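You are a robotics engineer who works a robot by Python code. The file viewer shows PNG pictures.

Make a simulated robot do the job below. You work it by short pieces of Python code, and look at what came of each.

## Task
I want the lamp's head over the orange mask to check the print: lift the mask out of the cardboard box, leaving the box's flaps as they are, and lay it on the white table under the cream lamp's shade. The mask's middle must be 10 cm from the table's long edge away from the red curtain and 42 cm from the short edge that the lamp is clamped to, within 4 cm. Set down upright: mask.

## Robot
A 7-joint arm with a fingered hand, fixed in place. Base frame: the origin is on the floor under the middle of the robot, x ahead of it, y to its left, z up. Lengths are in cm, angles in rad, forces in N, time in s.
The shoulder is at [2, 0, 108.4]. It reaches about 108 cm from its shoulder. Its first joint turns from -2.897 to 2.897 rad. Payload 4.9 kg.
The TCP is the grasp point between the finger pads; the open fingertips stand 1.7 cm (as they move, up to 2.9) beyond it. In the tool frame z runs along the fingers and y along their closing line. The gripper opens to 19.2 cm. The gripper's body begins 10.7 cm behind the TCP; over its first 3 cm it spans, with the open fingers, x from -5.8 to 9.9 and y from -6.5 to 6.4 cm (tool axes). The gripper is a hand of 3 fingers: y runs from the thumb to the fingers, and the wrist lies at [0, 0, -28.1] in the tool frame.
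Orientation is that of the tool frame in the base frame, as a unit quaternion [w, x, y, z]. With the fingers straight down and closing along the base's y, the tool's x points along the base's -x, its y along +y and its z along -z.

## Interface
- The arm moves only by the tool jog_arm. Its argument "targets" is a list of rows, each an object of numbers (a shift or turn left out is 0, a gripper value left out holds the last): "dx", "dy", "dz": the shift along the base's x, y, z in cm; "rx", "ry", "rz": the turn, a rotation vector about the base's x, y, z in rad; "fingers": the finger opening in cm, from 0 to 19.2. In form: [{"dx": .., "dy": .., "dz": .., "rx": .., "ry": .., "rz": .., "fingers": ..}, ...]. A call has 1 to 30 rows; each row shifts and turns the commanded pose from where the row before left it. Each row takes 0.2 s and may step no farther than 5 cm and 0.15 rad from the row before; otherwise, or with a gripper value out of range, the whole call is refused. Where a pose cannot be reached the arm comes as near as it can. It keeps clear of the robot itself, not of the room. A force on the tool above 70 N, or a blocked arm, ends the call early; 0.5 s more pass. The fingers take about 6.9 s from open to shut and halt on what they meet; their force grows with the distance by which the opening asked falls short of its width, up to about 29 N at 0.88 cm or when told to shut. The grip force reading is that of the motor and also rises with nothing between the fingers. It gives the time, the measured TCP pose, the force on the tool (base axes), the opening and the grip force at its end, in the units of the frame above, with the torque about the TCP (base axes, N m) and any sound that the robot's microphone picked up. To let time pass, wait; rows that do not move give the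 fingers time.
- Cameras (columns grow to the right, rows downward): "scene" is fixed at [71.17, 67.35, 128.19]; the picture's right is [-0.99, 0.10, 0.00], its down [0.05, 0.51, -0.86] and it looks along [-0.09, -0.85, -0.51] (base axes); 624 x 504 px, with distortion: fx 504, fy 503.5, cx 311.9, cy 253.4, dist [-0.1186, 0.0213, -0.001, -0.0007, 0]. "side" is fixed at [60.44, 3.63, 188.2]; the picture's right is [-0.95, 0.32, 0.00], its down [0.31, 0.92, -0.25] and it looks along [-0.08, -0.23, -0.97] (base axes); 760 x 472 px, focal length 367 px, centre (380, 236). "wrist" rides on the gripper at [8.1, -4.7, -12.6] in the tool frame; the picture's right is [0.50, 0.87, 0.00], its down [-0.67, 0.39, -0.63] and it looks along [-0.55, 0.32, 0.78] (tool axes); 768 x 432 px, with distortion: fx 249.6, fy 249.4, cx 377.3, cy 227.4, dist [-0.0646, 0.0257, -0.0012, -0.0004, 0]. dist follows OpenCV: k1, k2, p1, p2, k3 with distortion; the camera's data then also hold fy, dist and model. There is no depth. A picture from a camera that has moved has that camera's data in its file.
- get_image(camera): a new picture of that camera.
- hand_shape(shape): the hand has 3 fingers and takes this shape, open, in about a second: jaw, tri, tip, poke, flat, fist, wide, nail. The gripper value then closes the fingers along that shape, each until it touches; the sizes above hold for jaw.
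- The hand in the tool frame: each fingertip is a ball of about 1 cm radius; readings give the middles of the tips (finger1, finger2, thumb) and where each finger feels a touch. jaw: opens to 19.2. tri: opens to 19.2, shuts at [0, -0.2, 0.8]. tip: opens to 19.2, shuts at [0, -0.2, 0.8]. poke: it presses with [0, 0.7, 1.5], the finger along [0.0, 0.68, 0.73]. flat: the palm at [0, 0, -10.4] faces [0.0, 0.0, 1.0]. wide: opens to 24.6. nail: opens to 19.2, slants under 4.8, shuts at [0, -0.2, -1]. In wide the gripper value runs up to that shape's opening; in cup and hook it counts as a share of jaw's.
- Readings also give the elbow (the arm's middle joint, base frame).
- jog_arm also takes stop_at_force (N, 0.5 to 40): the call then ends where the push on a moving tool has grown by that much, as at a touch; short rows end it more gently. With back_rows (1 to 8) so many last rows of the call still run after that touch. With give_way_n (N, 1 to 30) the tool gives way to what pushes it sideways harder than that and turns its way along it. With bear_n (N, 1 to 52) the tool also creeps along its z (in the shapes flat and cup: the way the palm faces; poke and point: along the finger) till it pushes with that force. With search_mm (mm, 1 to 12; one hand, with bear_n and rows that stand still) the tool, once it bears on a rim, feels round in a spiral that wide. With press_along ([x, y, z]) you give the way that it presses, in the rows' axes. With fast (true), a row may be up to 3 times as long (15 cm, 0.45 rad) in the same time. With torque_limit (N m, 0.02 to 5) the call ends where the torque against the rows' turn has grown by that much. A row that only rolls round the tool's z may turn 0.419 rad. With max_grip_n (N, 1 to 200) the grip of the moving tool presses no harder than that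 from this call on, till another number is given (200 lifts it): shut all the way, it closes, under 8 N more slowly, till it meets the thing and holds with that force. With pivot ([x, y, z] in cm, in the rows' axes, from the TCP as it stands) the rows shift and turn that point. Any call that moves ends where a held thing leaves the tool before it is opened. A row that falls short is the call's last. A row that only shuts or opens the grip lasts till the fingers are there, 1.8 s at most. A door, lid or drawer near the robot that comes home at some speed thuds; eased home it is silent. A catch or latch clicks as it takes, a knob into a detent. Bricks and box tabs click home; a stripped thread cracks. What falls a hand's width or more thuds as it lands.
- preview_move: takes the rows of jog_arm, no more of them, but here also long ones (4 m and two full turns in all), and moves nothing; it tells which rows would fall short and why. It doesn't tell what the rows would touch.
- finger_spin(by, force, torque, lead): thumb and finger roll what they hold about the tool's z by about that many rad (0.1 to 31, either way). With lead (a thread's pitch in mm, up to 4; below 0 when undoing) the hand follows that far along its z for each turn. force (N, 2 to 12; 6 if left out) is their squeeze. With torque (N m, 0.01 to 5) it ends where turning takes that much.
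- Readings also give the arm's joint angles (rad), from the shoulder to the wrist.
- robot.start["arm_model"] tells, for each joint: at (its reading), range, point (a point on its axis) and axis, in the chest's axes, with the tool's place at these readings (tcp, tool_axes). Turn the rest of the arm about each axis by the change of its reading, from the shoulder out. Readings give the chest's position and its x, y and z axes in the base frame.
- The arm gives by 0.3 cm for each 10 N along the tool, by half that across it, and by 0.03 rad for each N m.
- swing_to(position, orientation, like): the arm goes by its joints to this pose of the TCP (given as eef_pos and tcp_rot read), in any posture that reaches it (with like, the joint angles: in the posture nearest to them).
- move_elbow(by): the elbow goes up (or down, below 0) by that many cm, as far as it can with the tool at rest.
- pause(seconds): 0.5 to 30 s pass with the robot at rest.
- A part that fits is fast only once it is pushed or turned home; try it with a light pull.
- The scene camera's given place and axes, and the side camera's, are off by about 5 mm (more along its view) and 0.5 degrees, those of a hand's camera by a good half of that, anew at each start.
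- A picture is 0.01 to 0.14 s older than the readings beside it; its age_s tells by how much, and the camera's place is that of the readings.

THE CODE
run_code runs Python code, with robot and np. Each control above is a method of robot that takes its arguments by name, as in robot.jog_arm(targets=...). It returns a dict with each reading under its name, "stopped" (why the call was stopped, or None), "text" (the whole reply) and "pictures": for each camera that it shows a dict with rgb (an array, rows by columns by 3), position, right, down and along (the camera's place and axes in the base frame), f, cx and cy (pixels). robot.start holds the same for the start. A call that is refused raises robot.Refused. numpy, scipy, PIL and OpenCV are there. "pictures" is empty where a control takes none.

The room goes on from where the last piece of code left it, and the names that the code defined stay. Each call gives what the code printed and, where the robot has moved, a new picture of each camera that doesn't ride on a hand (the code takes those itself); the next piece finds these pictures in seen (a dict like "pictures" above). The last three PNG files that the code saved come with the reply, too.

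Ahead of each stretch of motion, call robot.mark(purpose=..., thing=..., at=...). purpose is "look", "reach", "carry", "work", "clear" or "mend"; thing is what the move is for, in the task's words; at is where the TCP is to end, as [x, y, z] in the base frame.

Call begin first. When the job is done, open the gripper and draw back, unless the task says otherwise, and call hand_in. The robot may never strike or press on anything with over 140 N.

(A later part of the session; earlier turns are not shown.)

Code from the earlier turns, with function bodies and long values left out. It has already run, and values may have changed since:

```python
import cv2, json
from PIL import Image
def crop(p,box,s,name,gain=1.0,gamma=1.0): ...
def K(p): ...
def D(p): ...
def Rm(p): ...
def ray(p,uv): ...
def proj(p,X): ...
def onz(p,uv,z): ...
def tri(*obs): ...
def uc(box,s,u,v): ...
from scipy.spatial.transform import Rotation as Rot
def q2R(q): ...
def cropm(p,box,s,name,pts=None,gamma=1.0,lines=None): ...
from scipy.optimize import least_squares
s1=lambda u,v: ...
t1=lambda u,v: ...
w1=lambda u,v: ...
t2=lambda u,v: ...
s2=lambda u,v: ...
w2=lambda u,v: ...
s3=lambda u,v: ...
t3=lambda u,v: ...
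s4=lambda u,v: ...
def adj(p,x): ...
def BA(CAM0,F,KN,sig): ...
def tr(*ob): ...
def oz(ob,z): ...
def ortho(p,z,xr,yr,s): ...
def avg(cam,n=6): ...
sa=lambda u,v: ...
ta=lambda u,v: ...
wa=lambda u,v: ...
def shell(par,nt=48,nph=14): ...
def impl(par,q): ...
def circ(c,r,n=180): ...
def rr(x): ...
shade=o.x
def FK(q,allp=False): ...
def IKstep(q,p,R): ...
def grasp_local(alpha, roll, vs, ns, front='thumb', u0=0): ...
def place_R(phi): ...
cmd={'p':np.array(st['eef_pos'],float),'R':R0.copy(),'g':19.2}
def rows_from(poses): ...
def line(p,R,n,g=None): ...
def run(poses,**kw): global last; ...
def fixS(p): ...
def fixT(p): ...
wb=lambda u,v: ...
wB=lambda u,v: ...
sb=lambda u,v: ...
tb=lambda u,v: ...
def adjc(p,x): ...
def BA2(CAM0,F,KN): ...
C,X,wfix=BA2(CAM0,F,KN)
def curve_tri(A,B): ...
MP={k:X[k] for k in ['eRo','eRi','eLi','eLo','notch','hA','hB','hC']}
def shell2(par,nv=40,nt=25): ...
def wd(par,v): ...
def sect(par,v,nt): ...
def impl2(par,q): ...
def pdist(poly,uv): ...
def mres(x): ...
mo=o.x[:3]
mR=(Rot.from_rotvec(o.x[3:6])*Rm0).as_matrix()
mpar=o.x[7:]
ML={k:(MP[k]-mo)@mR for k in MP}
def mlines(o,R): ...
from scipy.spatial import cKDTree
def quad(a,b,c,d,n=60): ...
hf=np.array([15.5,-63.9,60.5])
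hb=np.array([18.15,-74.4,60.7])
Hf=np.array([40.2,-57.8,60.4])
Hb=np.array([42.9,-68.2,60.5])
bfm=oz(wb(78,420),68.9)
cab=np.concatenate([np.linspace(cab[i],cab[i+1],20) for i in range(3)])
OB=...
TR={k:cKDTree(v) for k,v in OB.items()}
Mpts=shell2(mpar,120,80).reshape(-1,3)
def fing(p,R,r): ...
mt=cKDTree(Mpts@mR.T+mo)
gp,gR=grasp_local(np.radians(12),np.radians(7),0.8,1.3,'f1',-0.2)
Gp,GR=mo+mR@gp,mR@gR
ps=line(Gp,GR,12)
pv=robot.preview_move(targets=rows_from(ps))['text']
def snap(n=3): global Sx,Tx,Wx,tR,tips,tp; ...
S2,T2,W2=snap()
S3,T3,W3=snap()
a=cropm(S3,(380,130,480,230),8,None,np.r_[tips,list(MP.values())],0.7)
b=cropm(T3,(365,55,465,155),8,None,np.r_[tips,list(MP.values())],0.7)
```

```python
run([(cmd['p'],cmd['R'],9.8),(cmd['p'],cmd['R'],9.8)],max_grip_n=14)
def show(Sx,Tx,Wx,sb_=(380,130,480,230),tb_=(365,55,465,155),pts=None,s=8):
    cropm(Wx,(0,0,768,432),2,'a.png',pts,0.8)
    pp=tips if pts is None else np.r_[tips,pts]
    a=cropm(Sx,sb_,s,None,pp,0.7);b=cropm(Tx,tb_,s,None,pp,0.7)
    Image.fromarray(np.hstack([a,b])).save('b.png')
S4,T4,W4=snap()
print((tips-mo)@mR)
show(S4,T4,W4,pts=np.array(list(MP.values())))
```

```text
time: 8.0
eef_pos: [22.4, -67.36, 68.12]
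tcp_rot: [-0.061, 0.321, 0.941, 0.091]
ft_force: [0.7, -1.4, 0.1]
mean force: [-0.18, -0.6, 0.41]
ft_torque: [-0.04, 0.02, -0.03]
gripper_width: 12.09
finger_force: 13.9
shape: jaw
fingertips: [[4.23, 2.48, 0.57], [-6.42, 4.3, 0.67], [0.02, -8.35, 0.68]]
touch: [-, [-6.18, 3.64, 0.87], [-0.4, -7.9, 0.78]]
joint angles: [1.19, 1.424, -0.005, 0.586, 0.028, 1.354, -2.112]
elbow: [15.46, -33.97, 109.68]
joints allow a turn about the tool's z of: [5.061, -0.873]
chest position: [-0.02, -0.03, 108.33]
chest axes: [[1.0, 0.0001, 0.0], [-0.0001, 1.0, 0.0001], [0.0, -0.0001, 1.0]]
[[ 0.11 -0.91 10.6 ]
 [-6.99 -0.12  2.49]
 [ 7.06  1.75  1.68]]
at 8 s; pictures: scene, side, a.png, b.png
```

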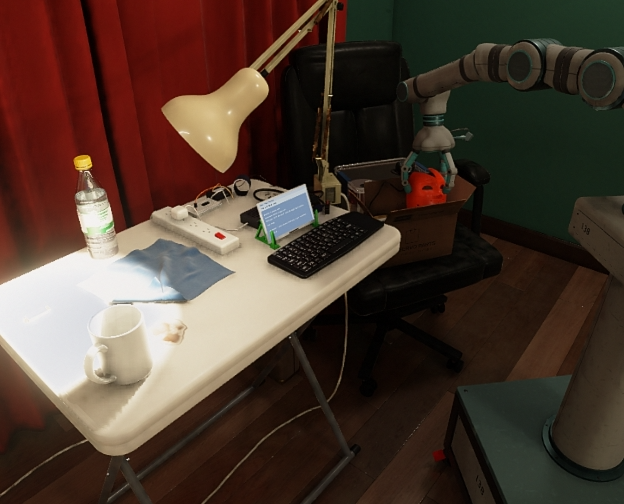

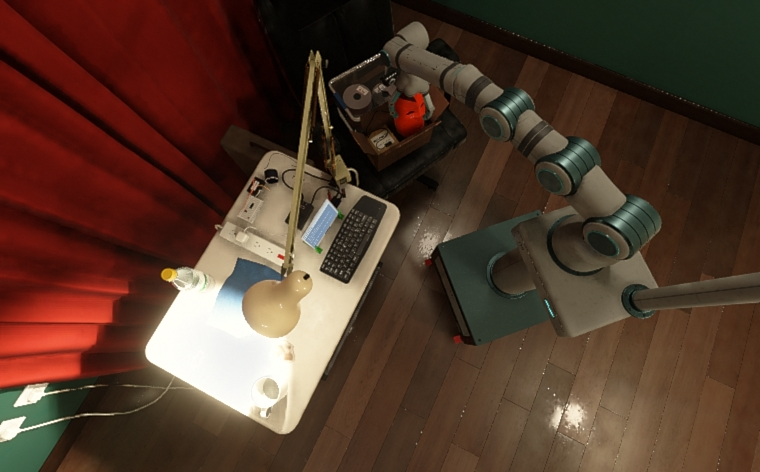

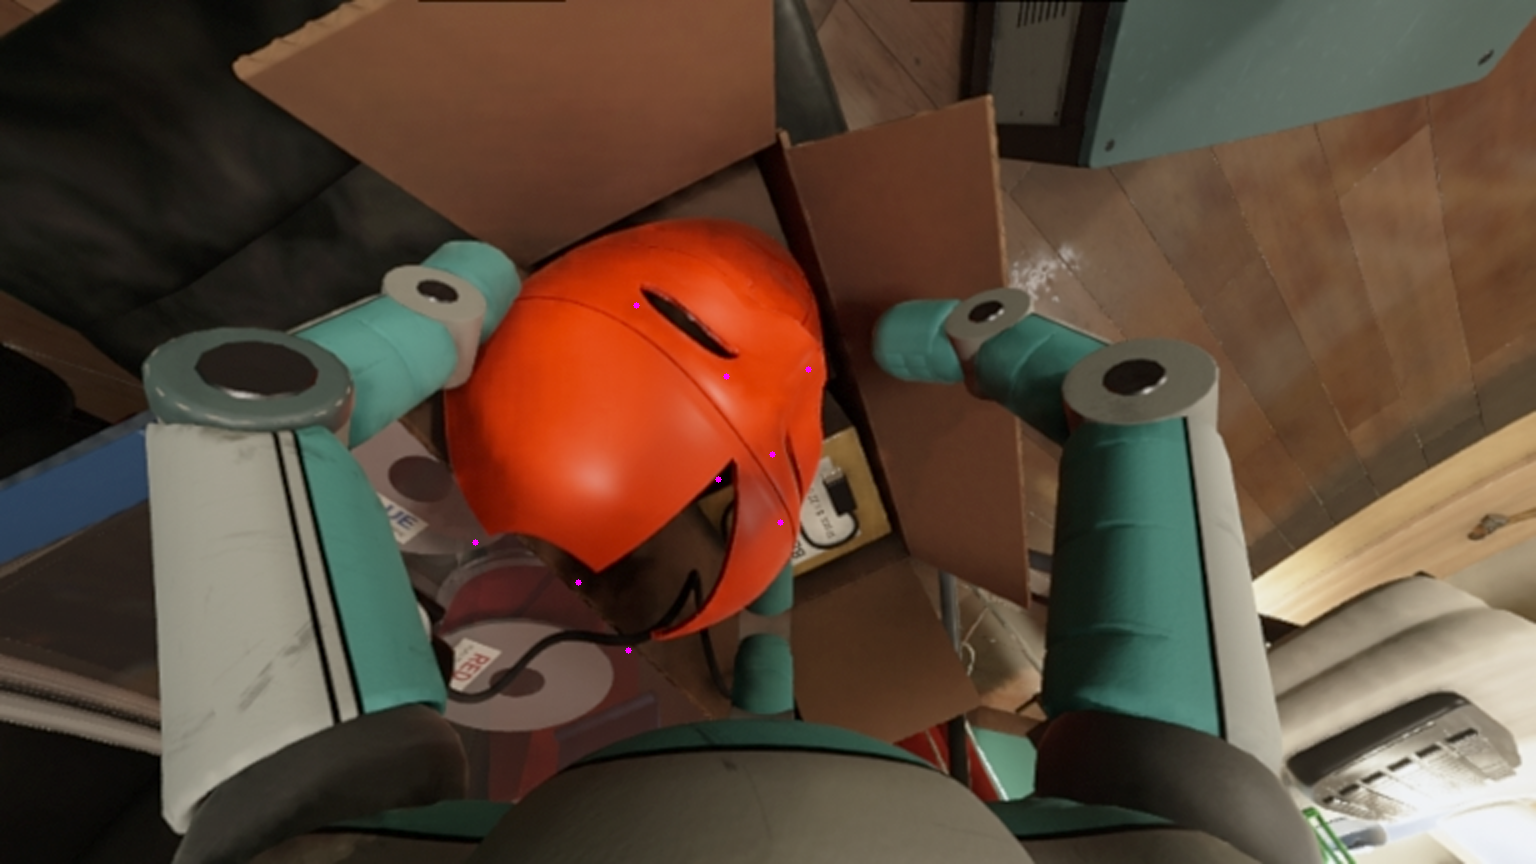

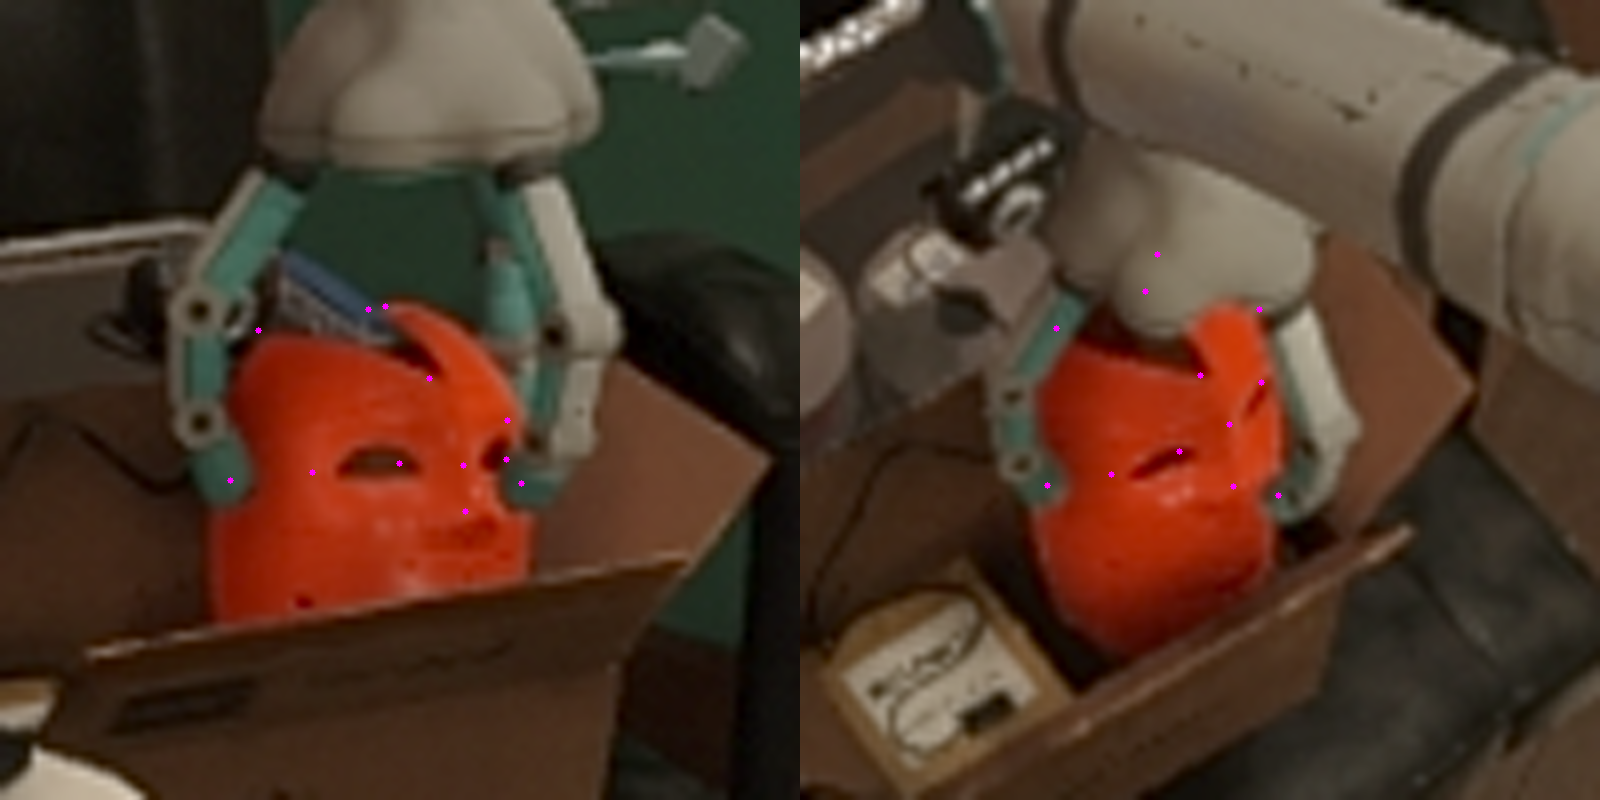

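```python
tp4,tR4=tp.copy(),tR.copy()
up=cmd['p']+[0,0,19.5]
ps=line(up,cmd['R'],12)
pv=robot.preview_move(targets=rows_from(ps))['text'];print(pv)
assert pv.startswith('every row')
robot.mark(purpose='carry',thing='orange mask',at=[float(x) for x in up])
run(ps)
S5,T5,W5=snap();tp5,tR5=tp.copy(),tR.copy()
Pm=(np.array(list(MP.values()))-tp4)@tR4@tR.T+tp
show(S5,T5,W5,(375,75,495,215),(350,10,470,150),pts=Pm,s=7)
```

```text
every row is in reach
fingertips at the last pose, as now bent (base frame): [[20.5, -62.7, 88.1], [30.0, -67.7, 86.4], [17.1, -73.7, 85.8]]
time: 10.8
eef_pos: [22.21, -67.54, 87.66]
tcp_rot: [-0.065, 0.321, 0.94, 0.091]
ft_force: [0.2, -0.7, -0.4]
ft_torque: [-0.01, 0.01, 0.0]
gripper_width: 12.16
finger_force: 13.9
shape: jaw
fingertips: [[4.4, 2.5, 0.52], [-6.66, 4.07, 0.73], [0.02, -8.35, 0.68]]
touch: [-, [-6.55, 3.42, 0.77], [-0.39, -7.88, 0.72]]
joint angles: [1.19, 1.147, -0.045, 0.688, 0.021, 1.576, -2.103]
elbow: [15.16, -31.99, 120.27]
joints allow a turn about the tool's z of: [5.061, -0.873]
chest position: [-0.02, -0.03, 108.33]
chest axes: [[1.0, 0.0001, 0.0], [-0.0001, 1.0, 0.0001], [0.0, -0.0001, 1.0]]
at 11 s; pictures: scene, side, a.png, b.png
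```

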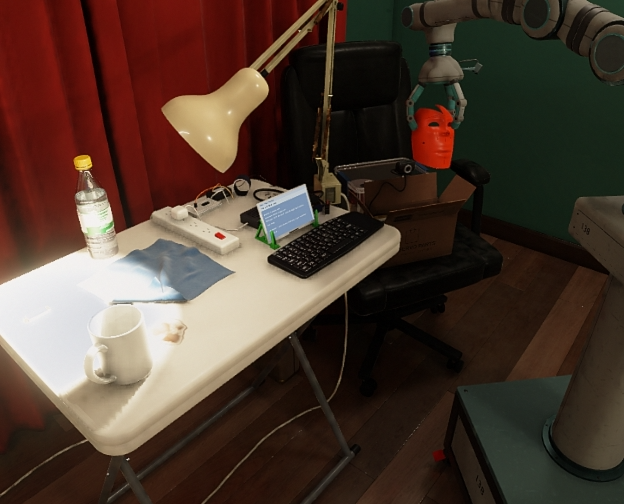

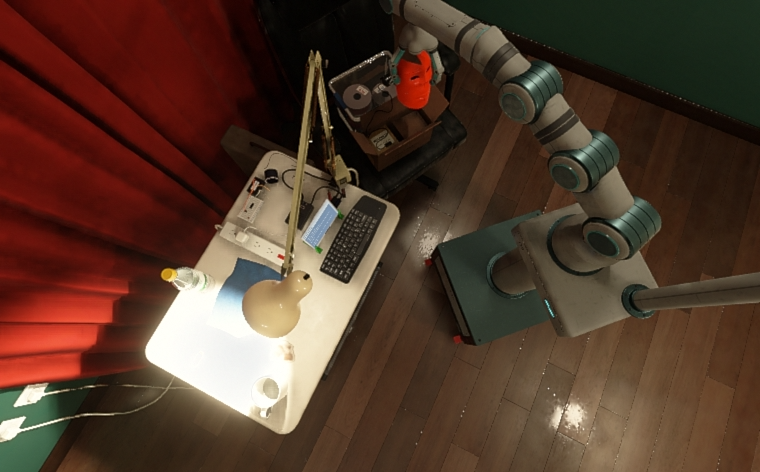

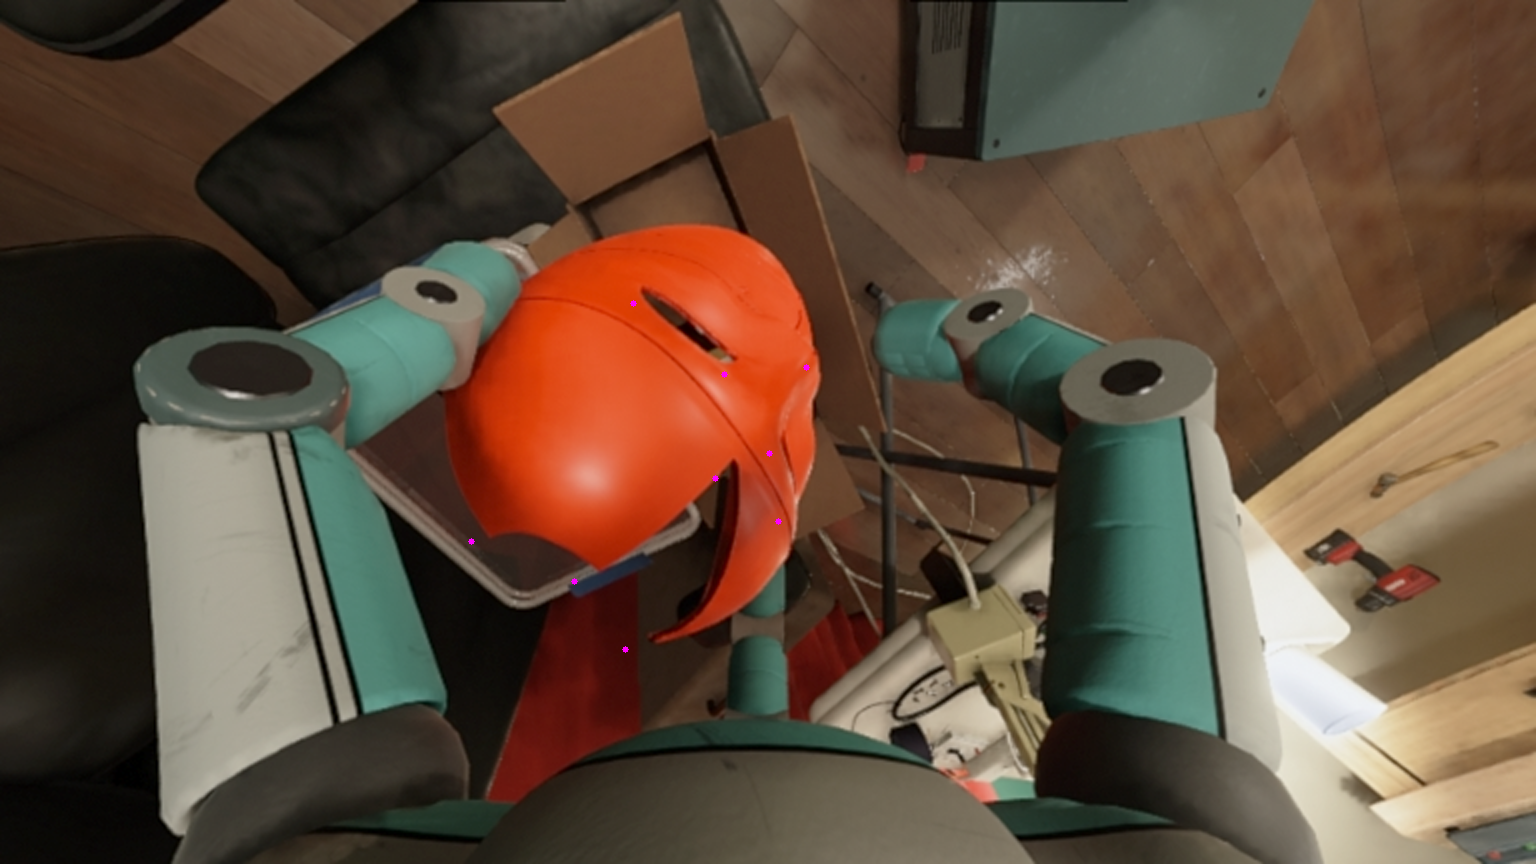

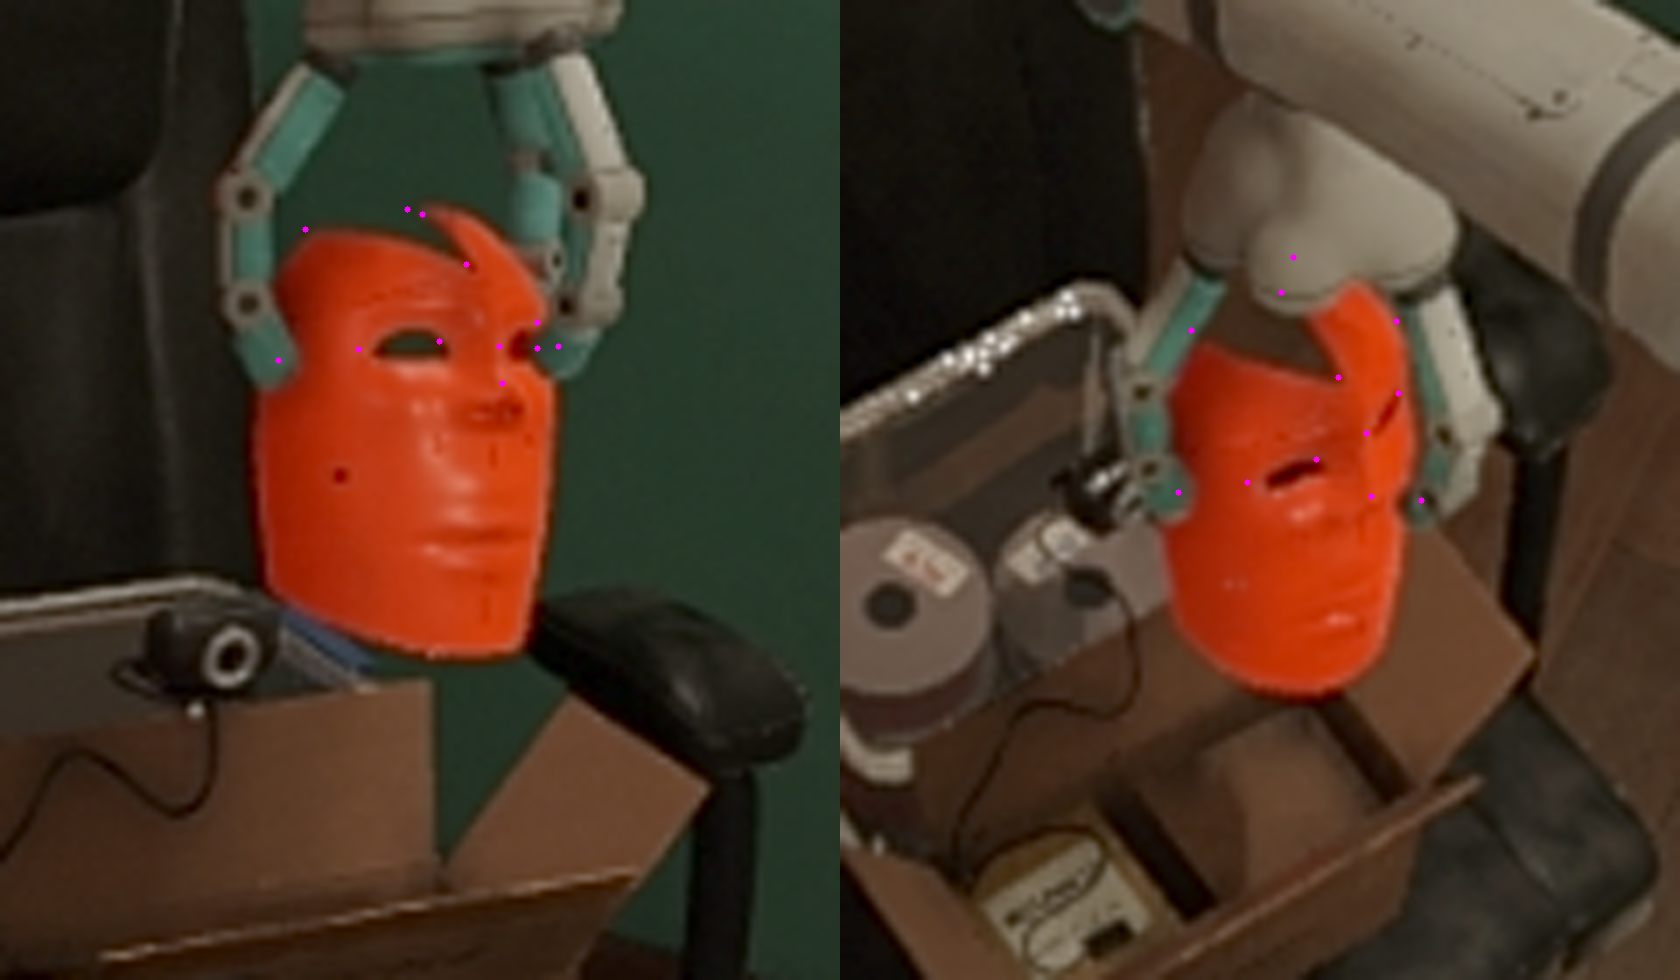

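```python
S5=fixS(avg('scene',10));T5=fixT(avg('side',10))
cropm(S5,(402,98,466,176),14,'a.png',None,0.9)
cropm(T5,(386,45,446,117),15,'b.png',None,0.9)
cropm(W5,(205,100,425,330),5,'c.png',None,0.9)
```

```text
at 11 s; pictures: a.png, b.png, c.png
```

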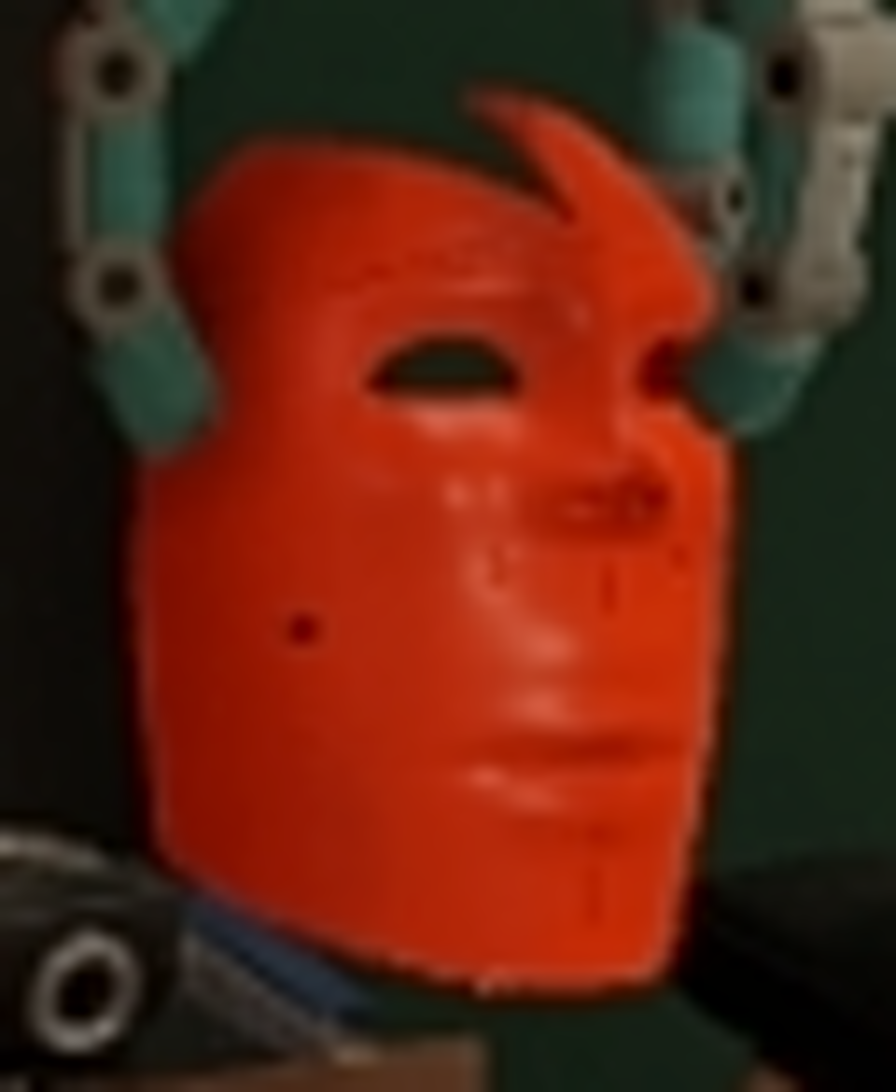

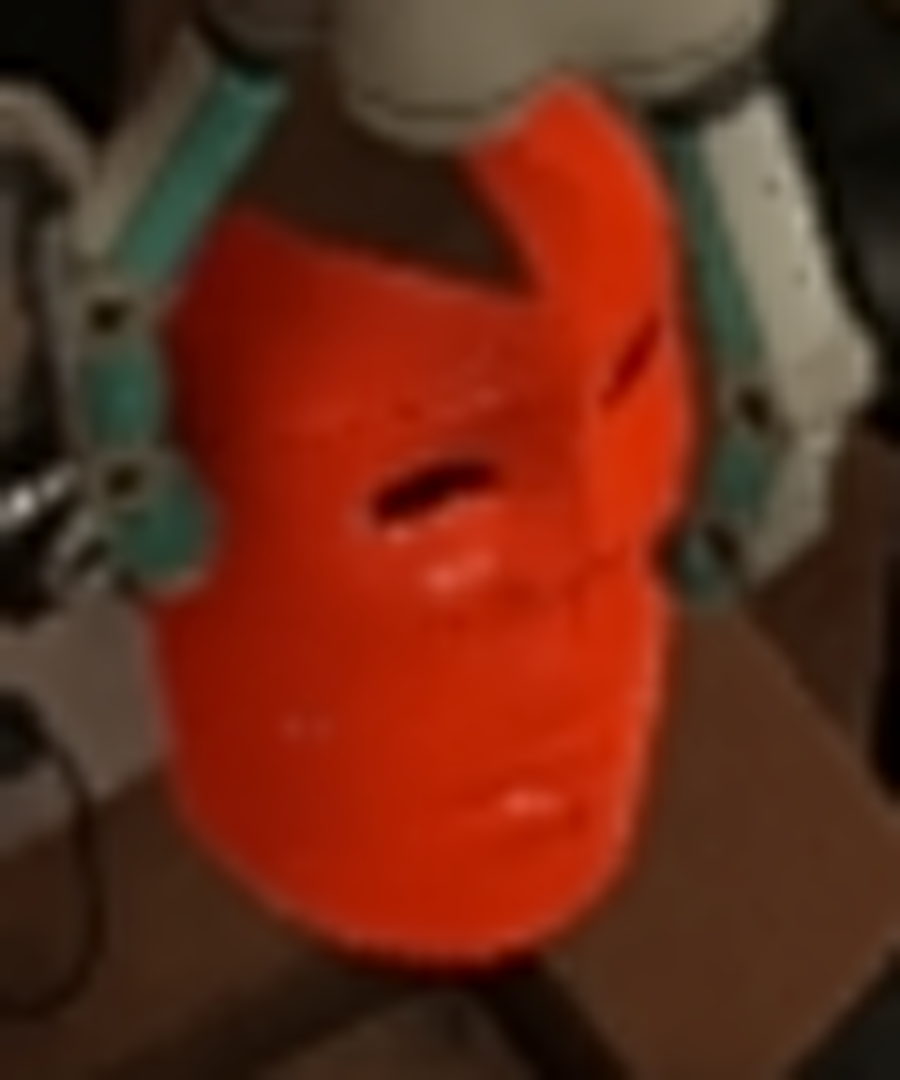

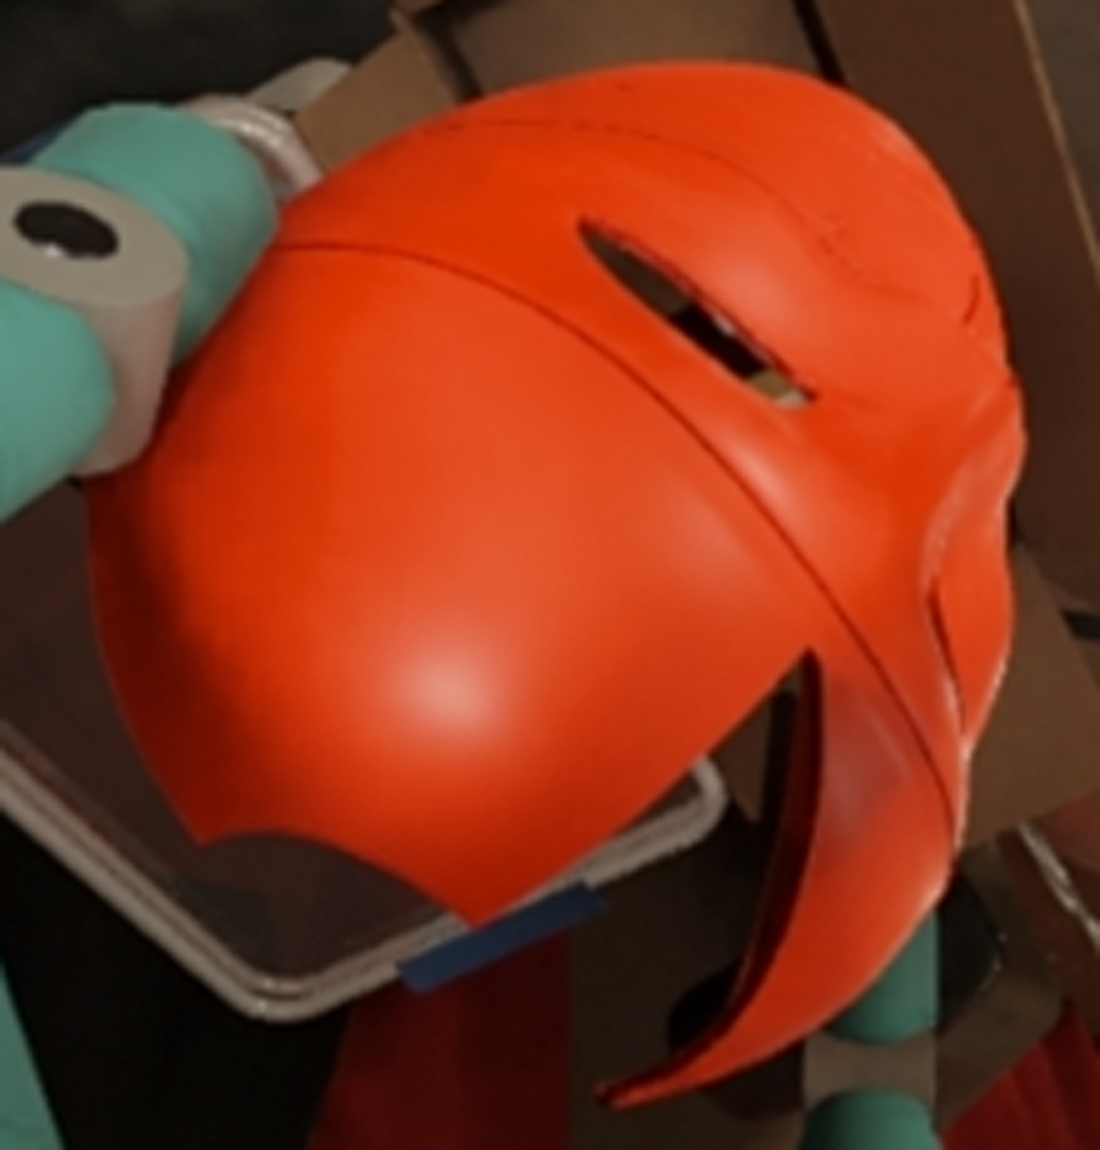

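```python
C['S5'],C['T5'],C['W5']=S5,T5,W5
sc_=lambda u,v:('S5',uc((402,98),14,u,v)); tc_=lambda u,v:('T5',uc((386,45),15,u,v)); wc_=lambda u,v:('W5',uc((205,100),5,u,v))
def fitpose(obs,o0,R0_):
    def r(x):
        R=Rot.from_rotvec(x[3:]).as_matrix()@R0_
        return np.concatenate([proj(C[c],x[:3]+R@ML[k])[0]-uv for k,ob in obs.items() for c,uv in ob])
    o=least_squares(r,np.r_[o0,0,0,0],loss='soft_l1');print('rms',np.sqrt(np.mean(o.fun**2)).round(2),'shift',o.x[:3]-o0,'turn',np.degrees(R0_.T@o.x[3:]))
    return o.x[:3],Rot.from_rotvec(o.x[3:]).as_matrix()@R0_
ob5={'eRo':[sc_(360,392),tc_(368,522)],'eRi':[sc_(528,392),tc_(500,478)],'eLi':[sc_(635,390),tc_(603,410),wc_(815,402)],'eLo':[tc_(660,320),wc_(578,222)],
'notch':[sc_(582,228),tc_(538,300),wc_(812,645)],'hA':[sc_(462,100),tc_(460,155),wc_(480,925)],'hB':[wc_(197,846)],'hC':[sc_(250,143),tc_(238,203),wc_(603,1105)]}
mo5,mR5=fitpose(ob5,tp5+tR5@tR4.T@(mo-tp4),tR5@tR4.T@mR)
print(mo5,mR5.T)
eS=[sc_(158,850),sc_(200,888),sc_(280,930),sc_(360,960),sc_(440,982),sc_(520,993),sc_(600,993),sc_(660,982)]
eT=[tc_(165,760),tc_(180,810),tc_(225,865),tc_(290,920),tc_(360,955),tc_(440,968),tc_(520,955),tc_(580,915),tc_(620,870),tc_(640,810)]
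Bp=np.array([b[1] for b in eT]);t=np.linspace(0,len(eT)-1,300);Bd=np.c_[np.interp(t,range(len(eT)),Bp[:,0]),np.interp(t,range(len(eT)),Bp[:,1])]
E=[]
for a in eS:
    x=min([tr(a,('T5',b)) for b in Bd],key=lambda x:x[1][0]);l=(x[0]-mo5)@mR5;E.append(l);print(x,l,'at start',mo+mR@l)
def on_sym(ob,o,R):
    c,d=ray(C[ob[0]],ob[1]);t=((o-c)@R[:,0])/(d@R[:,0]);return (c+t*d-o)@R
for a in [sc_(610,590),sc_(595,900),sc_(590,993)]: print('sym',on_sym(a,mo5,mR5))
print('hole',(tr(sc_(302,628),tc_(307,727))[0]-mo5)@mR5)
print('tips',(tips-mo5)@mR5)
```

```text
rms 0.81 shift [-0.2   0.39  0.09] turn [3.4  1.79 1.61]
[ 23.96 -71.85  84.64] [[-0.93 -0.36 -0.12]
 [ 0.03 -0.38  0.92]
 [-0.38  0.85  0.36]]
(array([ 29.64, -67.54,  76.87]), [0.0, 0.0]) [-5.9  -8.65 -1.28] at start [ 30.19 -67.47  57.54]
(array([ 29.08, -66.23,  76.51]), [0.0, 0.0]) [-5.81 -9.5  -0.09] at start [ 29.67 -66.12  57.26]
(array([ 27.9 , -64.34,  76.29]), [0.0, 0.0]) [ -5.37 -10.46   1.89] at start [ 28.55 -64.19  57.16]
(array([ 26.54, -63.19,  76.05]), [0.01, 0.01]) [ -4.5  -11.16   3.29] at start [ 27.23 -62.98  57.  ]
(array([ 25.02, -62.58,  75.76]), [0.01, 0.01]) [ -3.27 -11.71   4.28] at start [ 25.73 -62.31  56.75]
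(array([ 23.31, -62.49,  75.51]), [0.01, 0.01]) [ -1.69 -12.02   4.91] at start [ 24.02 -62.15  56.51]
(array([ 21.35, -63.2 ,  75.17]), [0.01, 0.01]) [  0.42 -12.13   4.92] at start [ 22.04 -62.77  56.13]
(array([ 19.48, -64.78,  74.73]), [0.0, 0.0]) [  2.77 -11.99   4.11] at start [ 20.12 -64.26  55.6 ]
sym [-0.   -4.09  6.15]
sym [ -0.   -10.25   5.34]
sym [ -0.   -12.11   5.08]
hole [-5.68 -4.48  3.32]
tips [[-0.22 -0.17 10.36]
 [-7.01  0.29  1.5 ]
 [ 7.02  1.73  1.36]]
at 11 s; pictures: none, as the robot has not moved
```

```python
cropm(T5,(360,90,455,175),11,'a.png',None,0.5)
cropm(W5,(240,40,420,150),6,'b.png',None,0.6)
cropm(W2,(240,40,480,320),4,'c.png',None,0.5)
```

```text
at 11 s; pictures: a.png, b.png, c.png
```

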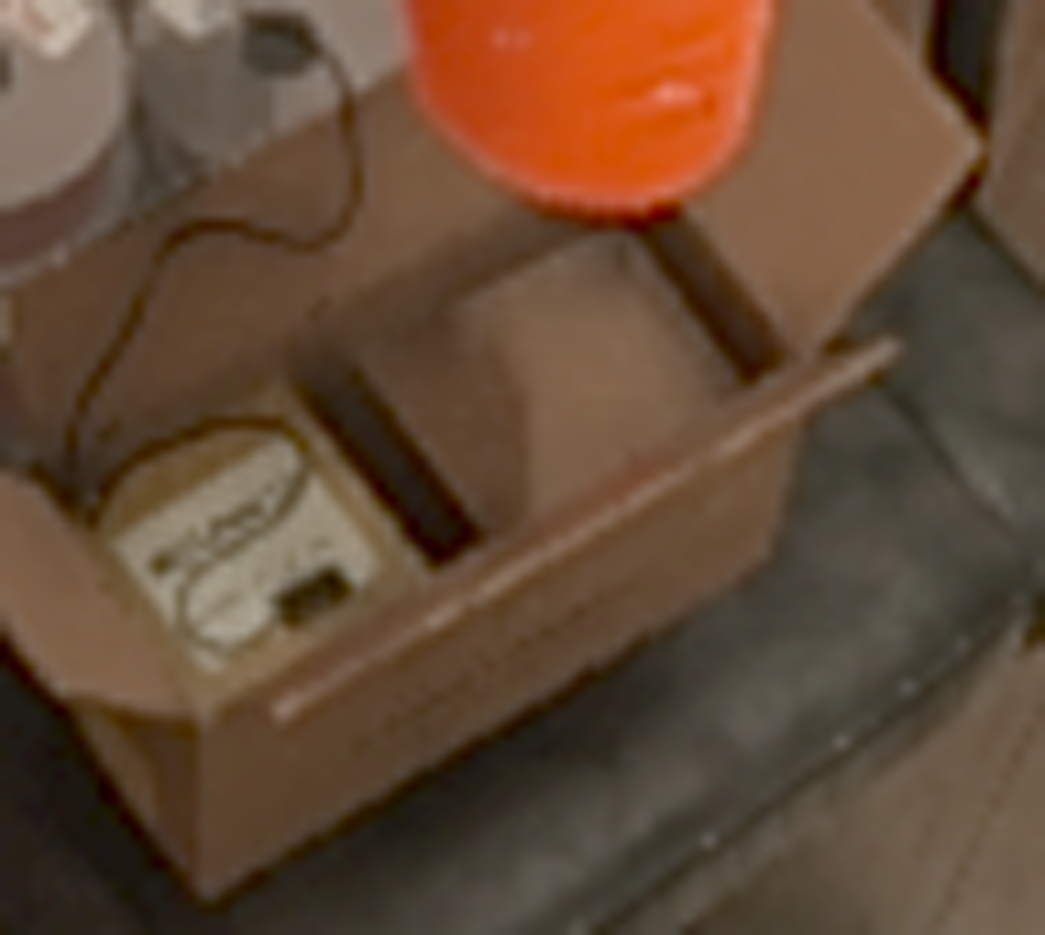

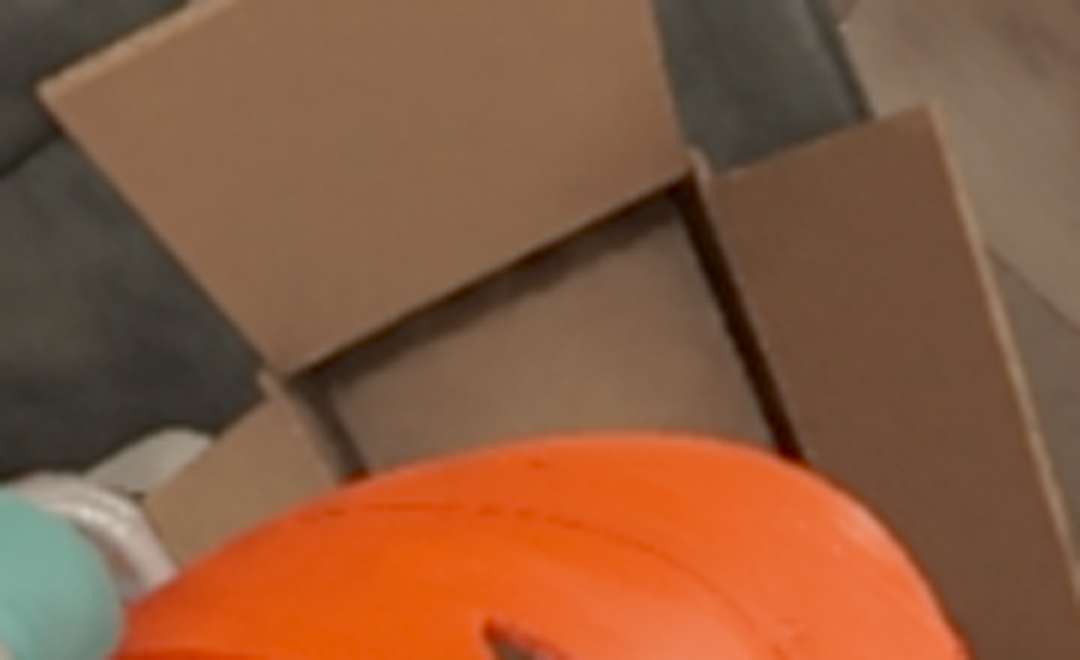

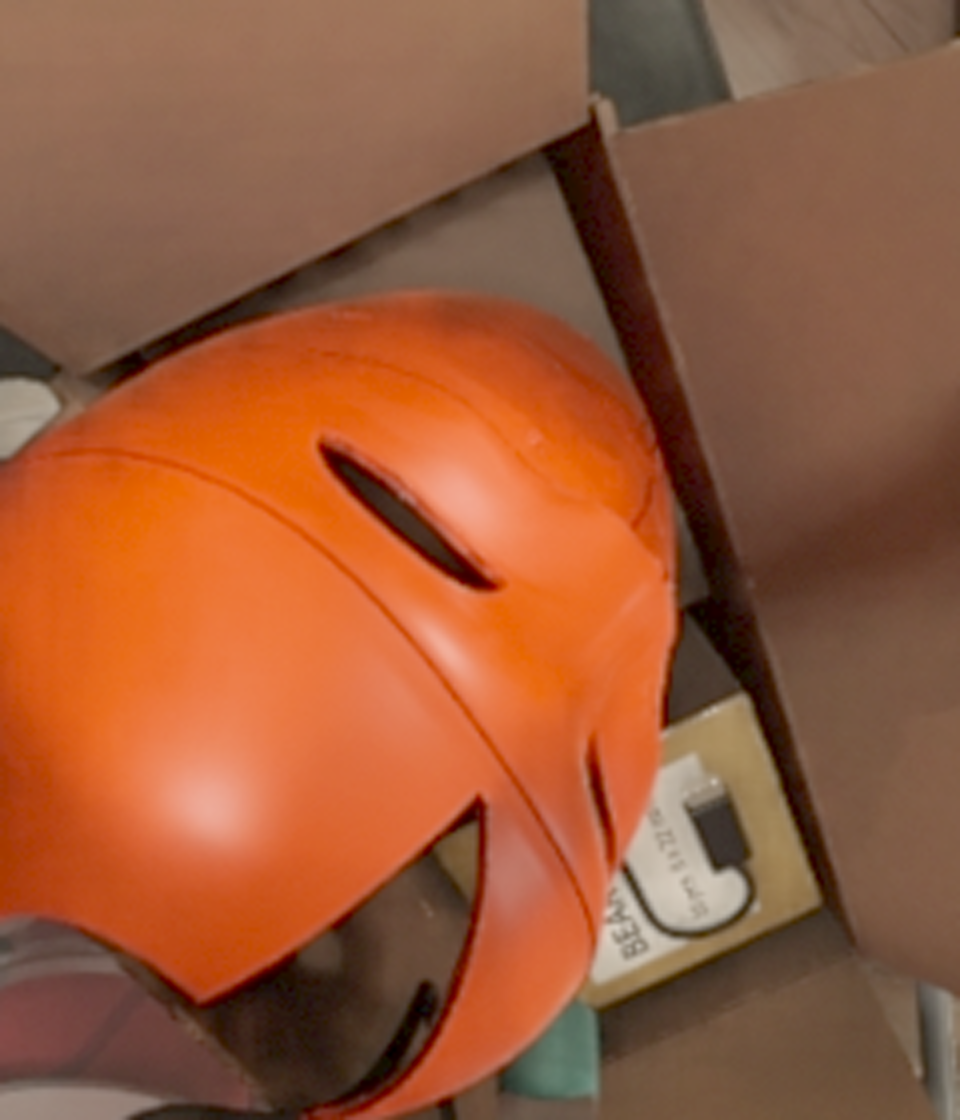

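```python
C['W2']=W2
td=lambda u,v:('T5',uc((360,90),11,u,v)); wd_=lambda u,v:('W5',uc((240,40),6,u,v)); we=lambda u,v:('W2',uc((240,40),4,u,v))
print('back +x',tr(td(350,362),wb(608,824)))
print('back -x',tr(td(625,222),wd_(330,395)))
print('front +x',tr(we(712,595),wb(1082,606)))
print('front -x',oz(wd_(675,210),55.7))
print('flaps now',proj(W5,[X['sf-b'],X['ff-']]),wd_(38,93),wd_(930,103))
# shell area model for COM
def face(nv=120,nt=121,nb=-1.3):
    vs=np.linspace(-12.2,6.5,nv);out=[]
    for v in vs:
        if v>0: w,d=wd(mpar,np.array(v))
        else: w=np.interp(v,[-12.2,-9,-4,0],[5.3,5.95,6.7,6.8]);d=np.interp(v,[-12.2,-10,-4,0],[5.0,5.4,6.1,5.73])
        t=np.linspace(-0.22,np.pi+0.22,nt);sp=lambda x,e:np.sign(x)*np.abs(x)**e
        out.append(np.c_[w*sp(np.cos(t),0.8),np.full(nt,v),d*sp(np.sin(t),0.8)])
    G=np.array(out);A=np.linalg.norm(np.cross(np.gradient(G,axis=0),np.gradient(G,axis=1)),axis=-1)
    u,v,n=G[...,0],G[...,1],G[...,2]
    keep=(v>-8.65-0.549*(n+1.28))&(n>np.interp(v,[-8.65,6],[nb,0.4]))&~((u<0)&(u>-3.8)&(v>3.3+0.6*(-u)))&~((u>=0)&(u<2.3)&(v>6.2))
    return G[keep],A[keep]
FP,FA=face();com=(FP*FA[:,None]).sum(0)/FA.sum();print('com',com,FA.sum())
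upS=np.array([0,0.877,0.481]);fw=np.array([0,-0.481,0.877]);jc=np.array([0,-8.65,-1.28])
print('standing: height',(com-jc)@upS,'ahead of jaw corners',(com-jc)@fw,'total h',((FP-jc)@upS).max())
print('start com',mo+mR@com)
Fw=FP@mR.T+mo;print('start lowest',Fw[Fw[:,2].argmin()]);print({k:round(t.query(Fw)[0].min(),2) for k,t in TR.items()})
```

```text
back +x (array([ 30.14, -71.14,  56.67]), [0.04, 0.04])
back -x (array([ 18.85, -73.5 ,  56.76]), [0.3, 0.3])
front +x (array([ 27.56, -61.19,  56.91]), [0.02, 0.02])
front -x [ 16.47 -63.92  55.7 ]
flaps now [[245.66  55.55]
 [395.29  57.14]] ('W5', (245.91666666666666, 55.083333333333336)) ('W5', (394.58333333333337, 56.75))
com [ 0.07 -2.75  3.64] 355.61974070438873
standing: height 7.537274114735906 ahead of jaw corners 1.474973019498086 total h 15.069128995231145
start com [ 22.99 -67.84  64.07]
start lowest [ 18.41 -66.79  55.75]
{'sideflap': np.float64(0.3), 'frontflap': np.float64(1.45), 'backflap': np.float64(0.66), 'cable': np.float64(1.71), 'frontwall': np.float64(0.31), 'sidewall': np.float64(0.3), 'backwall': np.float64(1.19)}
at 11 s; pictures: none, as the robot has not moved
```

```python
ZT=74.0
# table edges from the side picture
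def edge_pts(p,a,b,n=25,w=5):
    g=cv2.cvtColor(p['rgb'],cv2.COLOR_RGB2GRAY).astype(np.float32);a=np.array(a,float);b=np.array(b,float)
    d=(b-a)/np.linalg.norm(b-a);nn=np.array([-d[1],d[0]]);out=[]
    from scipy.ndimage import map_coordinates
    for t in np.linspace(0,1,n):
        s=np.linspace(-w,w,101);P=a+(b-a)*t+s[:,None]*nn
        v=map_coordinates(g,[P[:,1],P[:,0]],order=3);out.append(P[np.abs(np.gradient(v)).argmax()])
    return out
def fitline(p,a,b,z,**k):
    P=np.array([onz(p,uv,z)[:2] for uv in edge_pts(p,a,b,**k)]);return P
Ln=fitline(T5,t2(1060,395)[1],t2(675,1180)[1],73.0,w=3);Sh=np.r_[fitline(T5,t2(620,97)[1],t2(660,116)[1],73.3,n=6,w=2),fitline(T5,t2(720,143)[1],t2(780,170)[1],73.3,n=8,w=2),fitline(T5,t2(925,236)[1],t2(1040,288)[1],73.3,n=10,w=1.5)]
Lf=fitline(T5,t2(520,125)[1],t2(270,530)[1],73.3,w=3);Sf=fitline(T5,t2(100,940)[1],t2(570,1205)[1],73.3,w=3)
ea=np.linalg.svd(Ln-Ln.mean(0))[2][0];ea*=np.sign(ea[0]);eb=np.array([ea[1],-ea[0]])
b0=np.median(Ln@eb);a0=np.median(Sh@ea);print(np.degrees(np.arctan2(ea[1],ea[0])),'width',np.median(Lf@eb)-b0,'length',np.median(Sf@ea)-a0,(Sh@ea-a0))
TG=ea*(a0+42)+eb*(b0+10);print('target',TG)
sw=X['lampsw'];o=least_squares(rr,shade,diff_step=1e-3);shade=o.x
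ax=(sw-shade[:3]);Ls=np.linalg.norm(ax);ax/=Ls;e1=np.cross(ax,[0,0,1]);e1/=np.linalg.norm(e1);e2=np.cross(ax,e1)
ss=np.linspace(0,15.8,50);rs=np.interp(ss,[0,1,2,3,4,5,6,7,8,10,13,14,14.5,14.6,15.8],[6.7,6.5,6.15,5.7,5.0,4.3,3.6,3.1,2.9,2.7,2.5,2.1,1.2,0.6,0.6])
t=np.linspace(0,2*np.pi,80)[:,None];rings=[shade[:3]+ax*s+r*(np.cos(t)*e1+np.sin(t)*e2) for s,r in zip(ss,rs)]
armA=tr(s4(520,330),t2(628,520))[0];print(shade,Ls,armA)
LAMP=np.concatenate(rings+[np.linspace([56,-55,120],[75.5,-14.5,108],80),np.linspace([56,-55,117],[75.5,-14.5,105],80),np.linspace([55,-55,120],[56,-46,78],80)]);lt=cKDTree(LAMP)
a=cropm(S5,(140,0,360,210),4,None,None,0.8,rings[::5]+[LAMP[-240:-160],LAMP[-160:-80],LAMP[-80:]]);b=cropm(T5,(220,140,360,350),4,None,[[*TG,ZT]],1,rings[::5]+[LAMP[-240:-160],LAMP[-160:-80]])
Image.fromarray(np.hstack([a,b])).save('a.png')
# hand model
hz=np.linspace(-10.5,-33,46);hr=np.interp(-hz,[10.5,11,12.6,17,18,22,24,32,33],[5.9,6.5,6.5,3.4,3,3.3,4.5,5,4])
t=np.linspace(0,2*np.pi,48);hrings=[np.c_[r*np.cos(t),r*np.sin(t),np.full(48,z)] for r,z in zip(hr,hz)]
camb=np.array([[8.6,-5,-13.6]])+np.array([[i,j,k] for i in(-1.6,1.6) for j in(-1.6,1.6) for k in(-1.6,1.6)])
HAND=np.concatenate(hrings+[camb])
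cropm(S5,(380,0,520,180),5,'b.png',camb@tR5.T+tp5,0.7,[h@tR5.T+tp5 for h in hrings[::4]])
hp=(tp5-mo5)@mR5;hR=mR5.T@tR5;print('tcp in mask',hp,hR[:,2])
mid=np.array([0,-2.8,3.3])
def stand_pose(az,lean,xy,h=0,roll=0):
    f=np.array([np.cos(az),np.sin(az),0]);z=np.array([0,0,1.])
    v=z*np.cos(lean)-f*np.sin(lean);n=f*np.cos(lean)+z*np.sin(lean);R=Rot.from_rotvec(f*roll).as_matrix()@np.c_[np.cross(v,n),v,n]
    o=np.r_[xy-(R@mid)[:2],ZT+h-(FP@R.T)[:,2].min()]
    return o+R@hp,R@hR,o,R
for lean in (29,32):
  for az in (-45,-60,-75,-90,-105):
    out=[]
    for d in (0,1,1.5,2,2.5):
        best=max((lt.query(HAND@(s:=stand_pose(np.radians(az),np.radians(lean),TG+d*np.array([np.cos(b),np.sin(b)])))[1].T+s[0])[0].min(),np.degrees(b)) for b in np.radians(np.arange(60,220,15)))
        out.append('%.1f@%d'%best)
    print(lean,az,out)
```

```text
45.24342840041202 width 51.469753039409326 length 76.56430436414271 [-0.02  0.02 -0.   -0.01  0.01  0.01  0.02 -0.    0.    0.01 -0.    0.01 -0.03  0.   -0.03  0.   -0.08 -0.06 -0.02  0.   -0.01  0.01 -0.02  0.01]
target [77.11 -7.42]
[ 82.62  -8.27 103.69   6.62] 14.95333098584371 [ 73.52 -15.79 113.26]
tcp in mask [-0.28  1.09  5.43] [ 0.1  -0.98 -0.15]
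29 -45 ['0.1@210', '0.1@210', '0.3@180', '0.7@165', '1.1@180']
29 -60 ['0.2@210', '0.2@59', '0.2@90', '0.4@135', '0.8@150']
29 -75 ['0.1@210', '0.2@150', '0.2@135', '0.2@59', '0.5@150']
29 -90 ['0.0@210', '0.2@165', '0.1@210', '0.2@150', '0.2@75']
29 -105 ['0.1@210', '0.1@105', '0.1@90', '0.2@135', '0.1@105']
32 -45 ['0.2@210', '0.5@165', '0.8@195', '0.9@210', '1.1@119']
32 -60 ['0.1@210', '0.2@150', '0.6@150', '1.0@150', '1.3@165']
32 -75 ['0.1@210', '0.2@210', '0.2@135', '0.4@180', '0.7@119']
32 -90 ['0.1@210', '0.2@90', '0.2@135', '0.2@165', '0.5@135']
32 -105 ['0.1@210', '0.2@150', '0.2@195', '0.2@90', '0.2@135']
at 11 s; pictures: a.png, b.png
```

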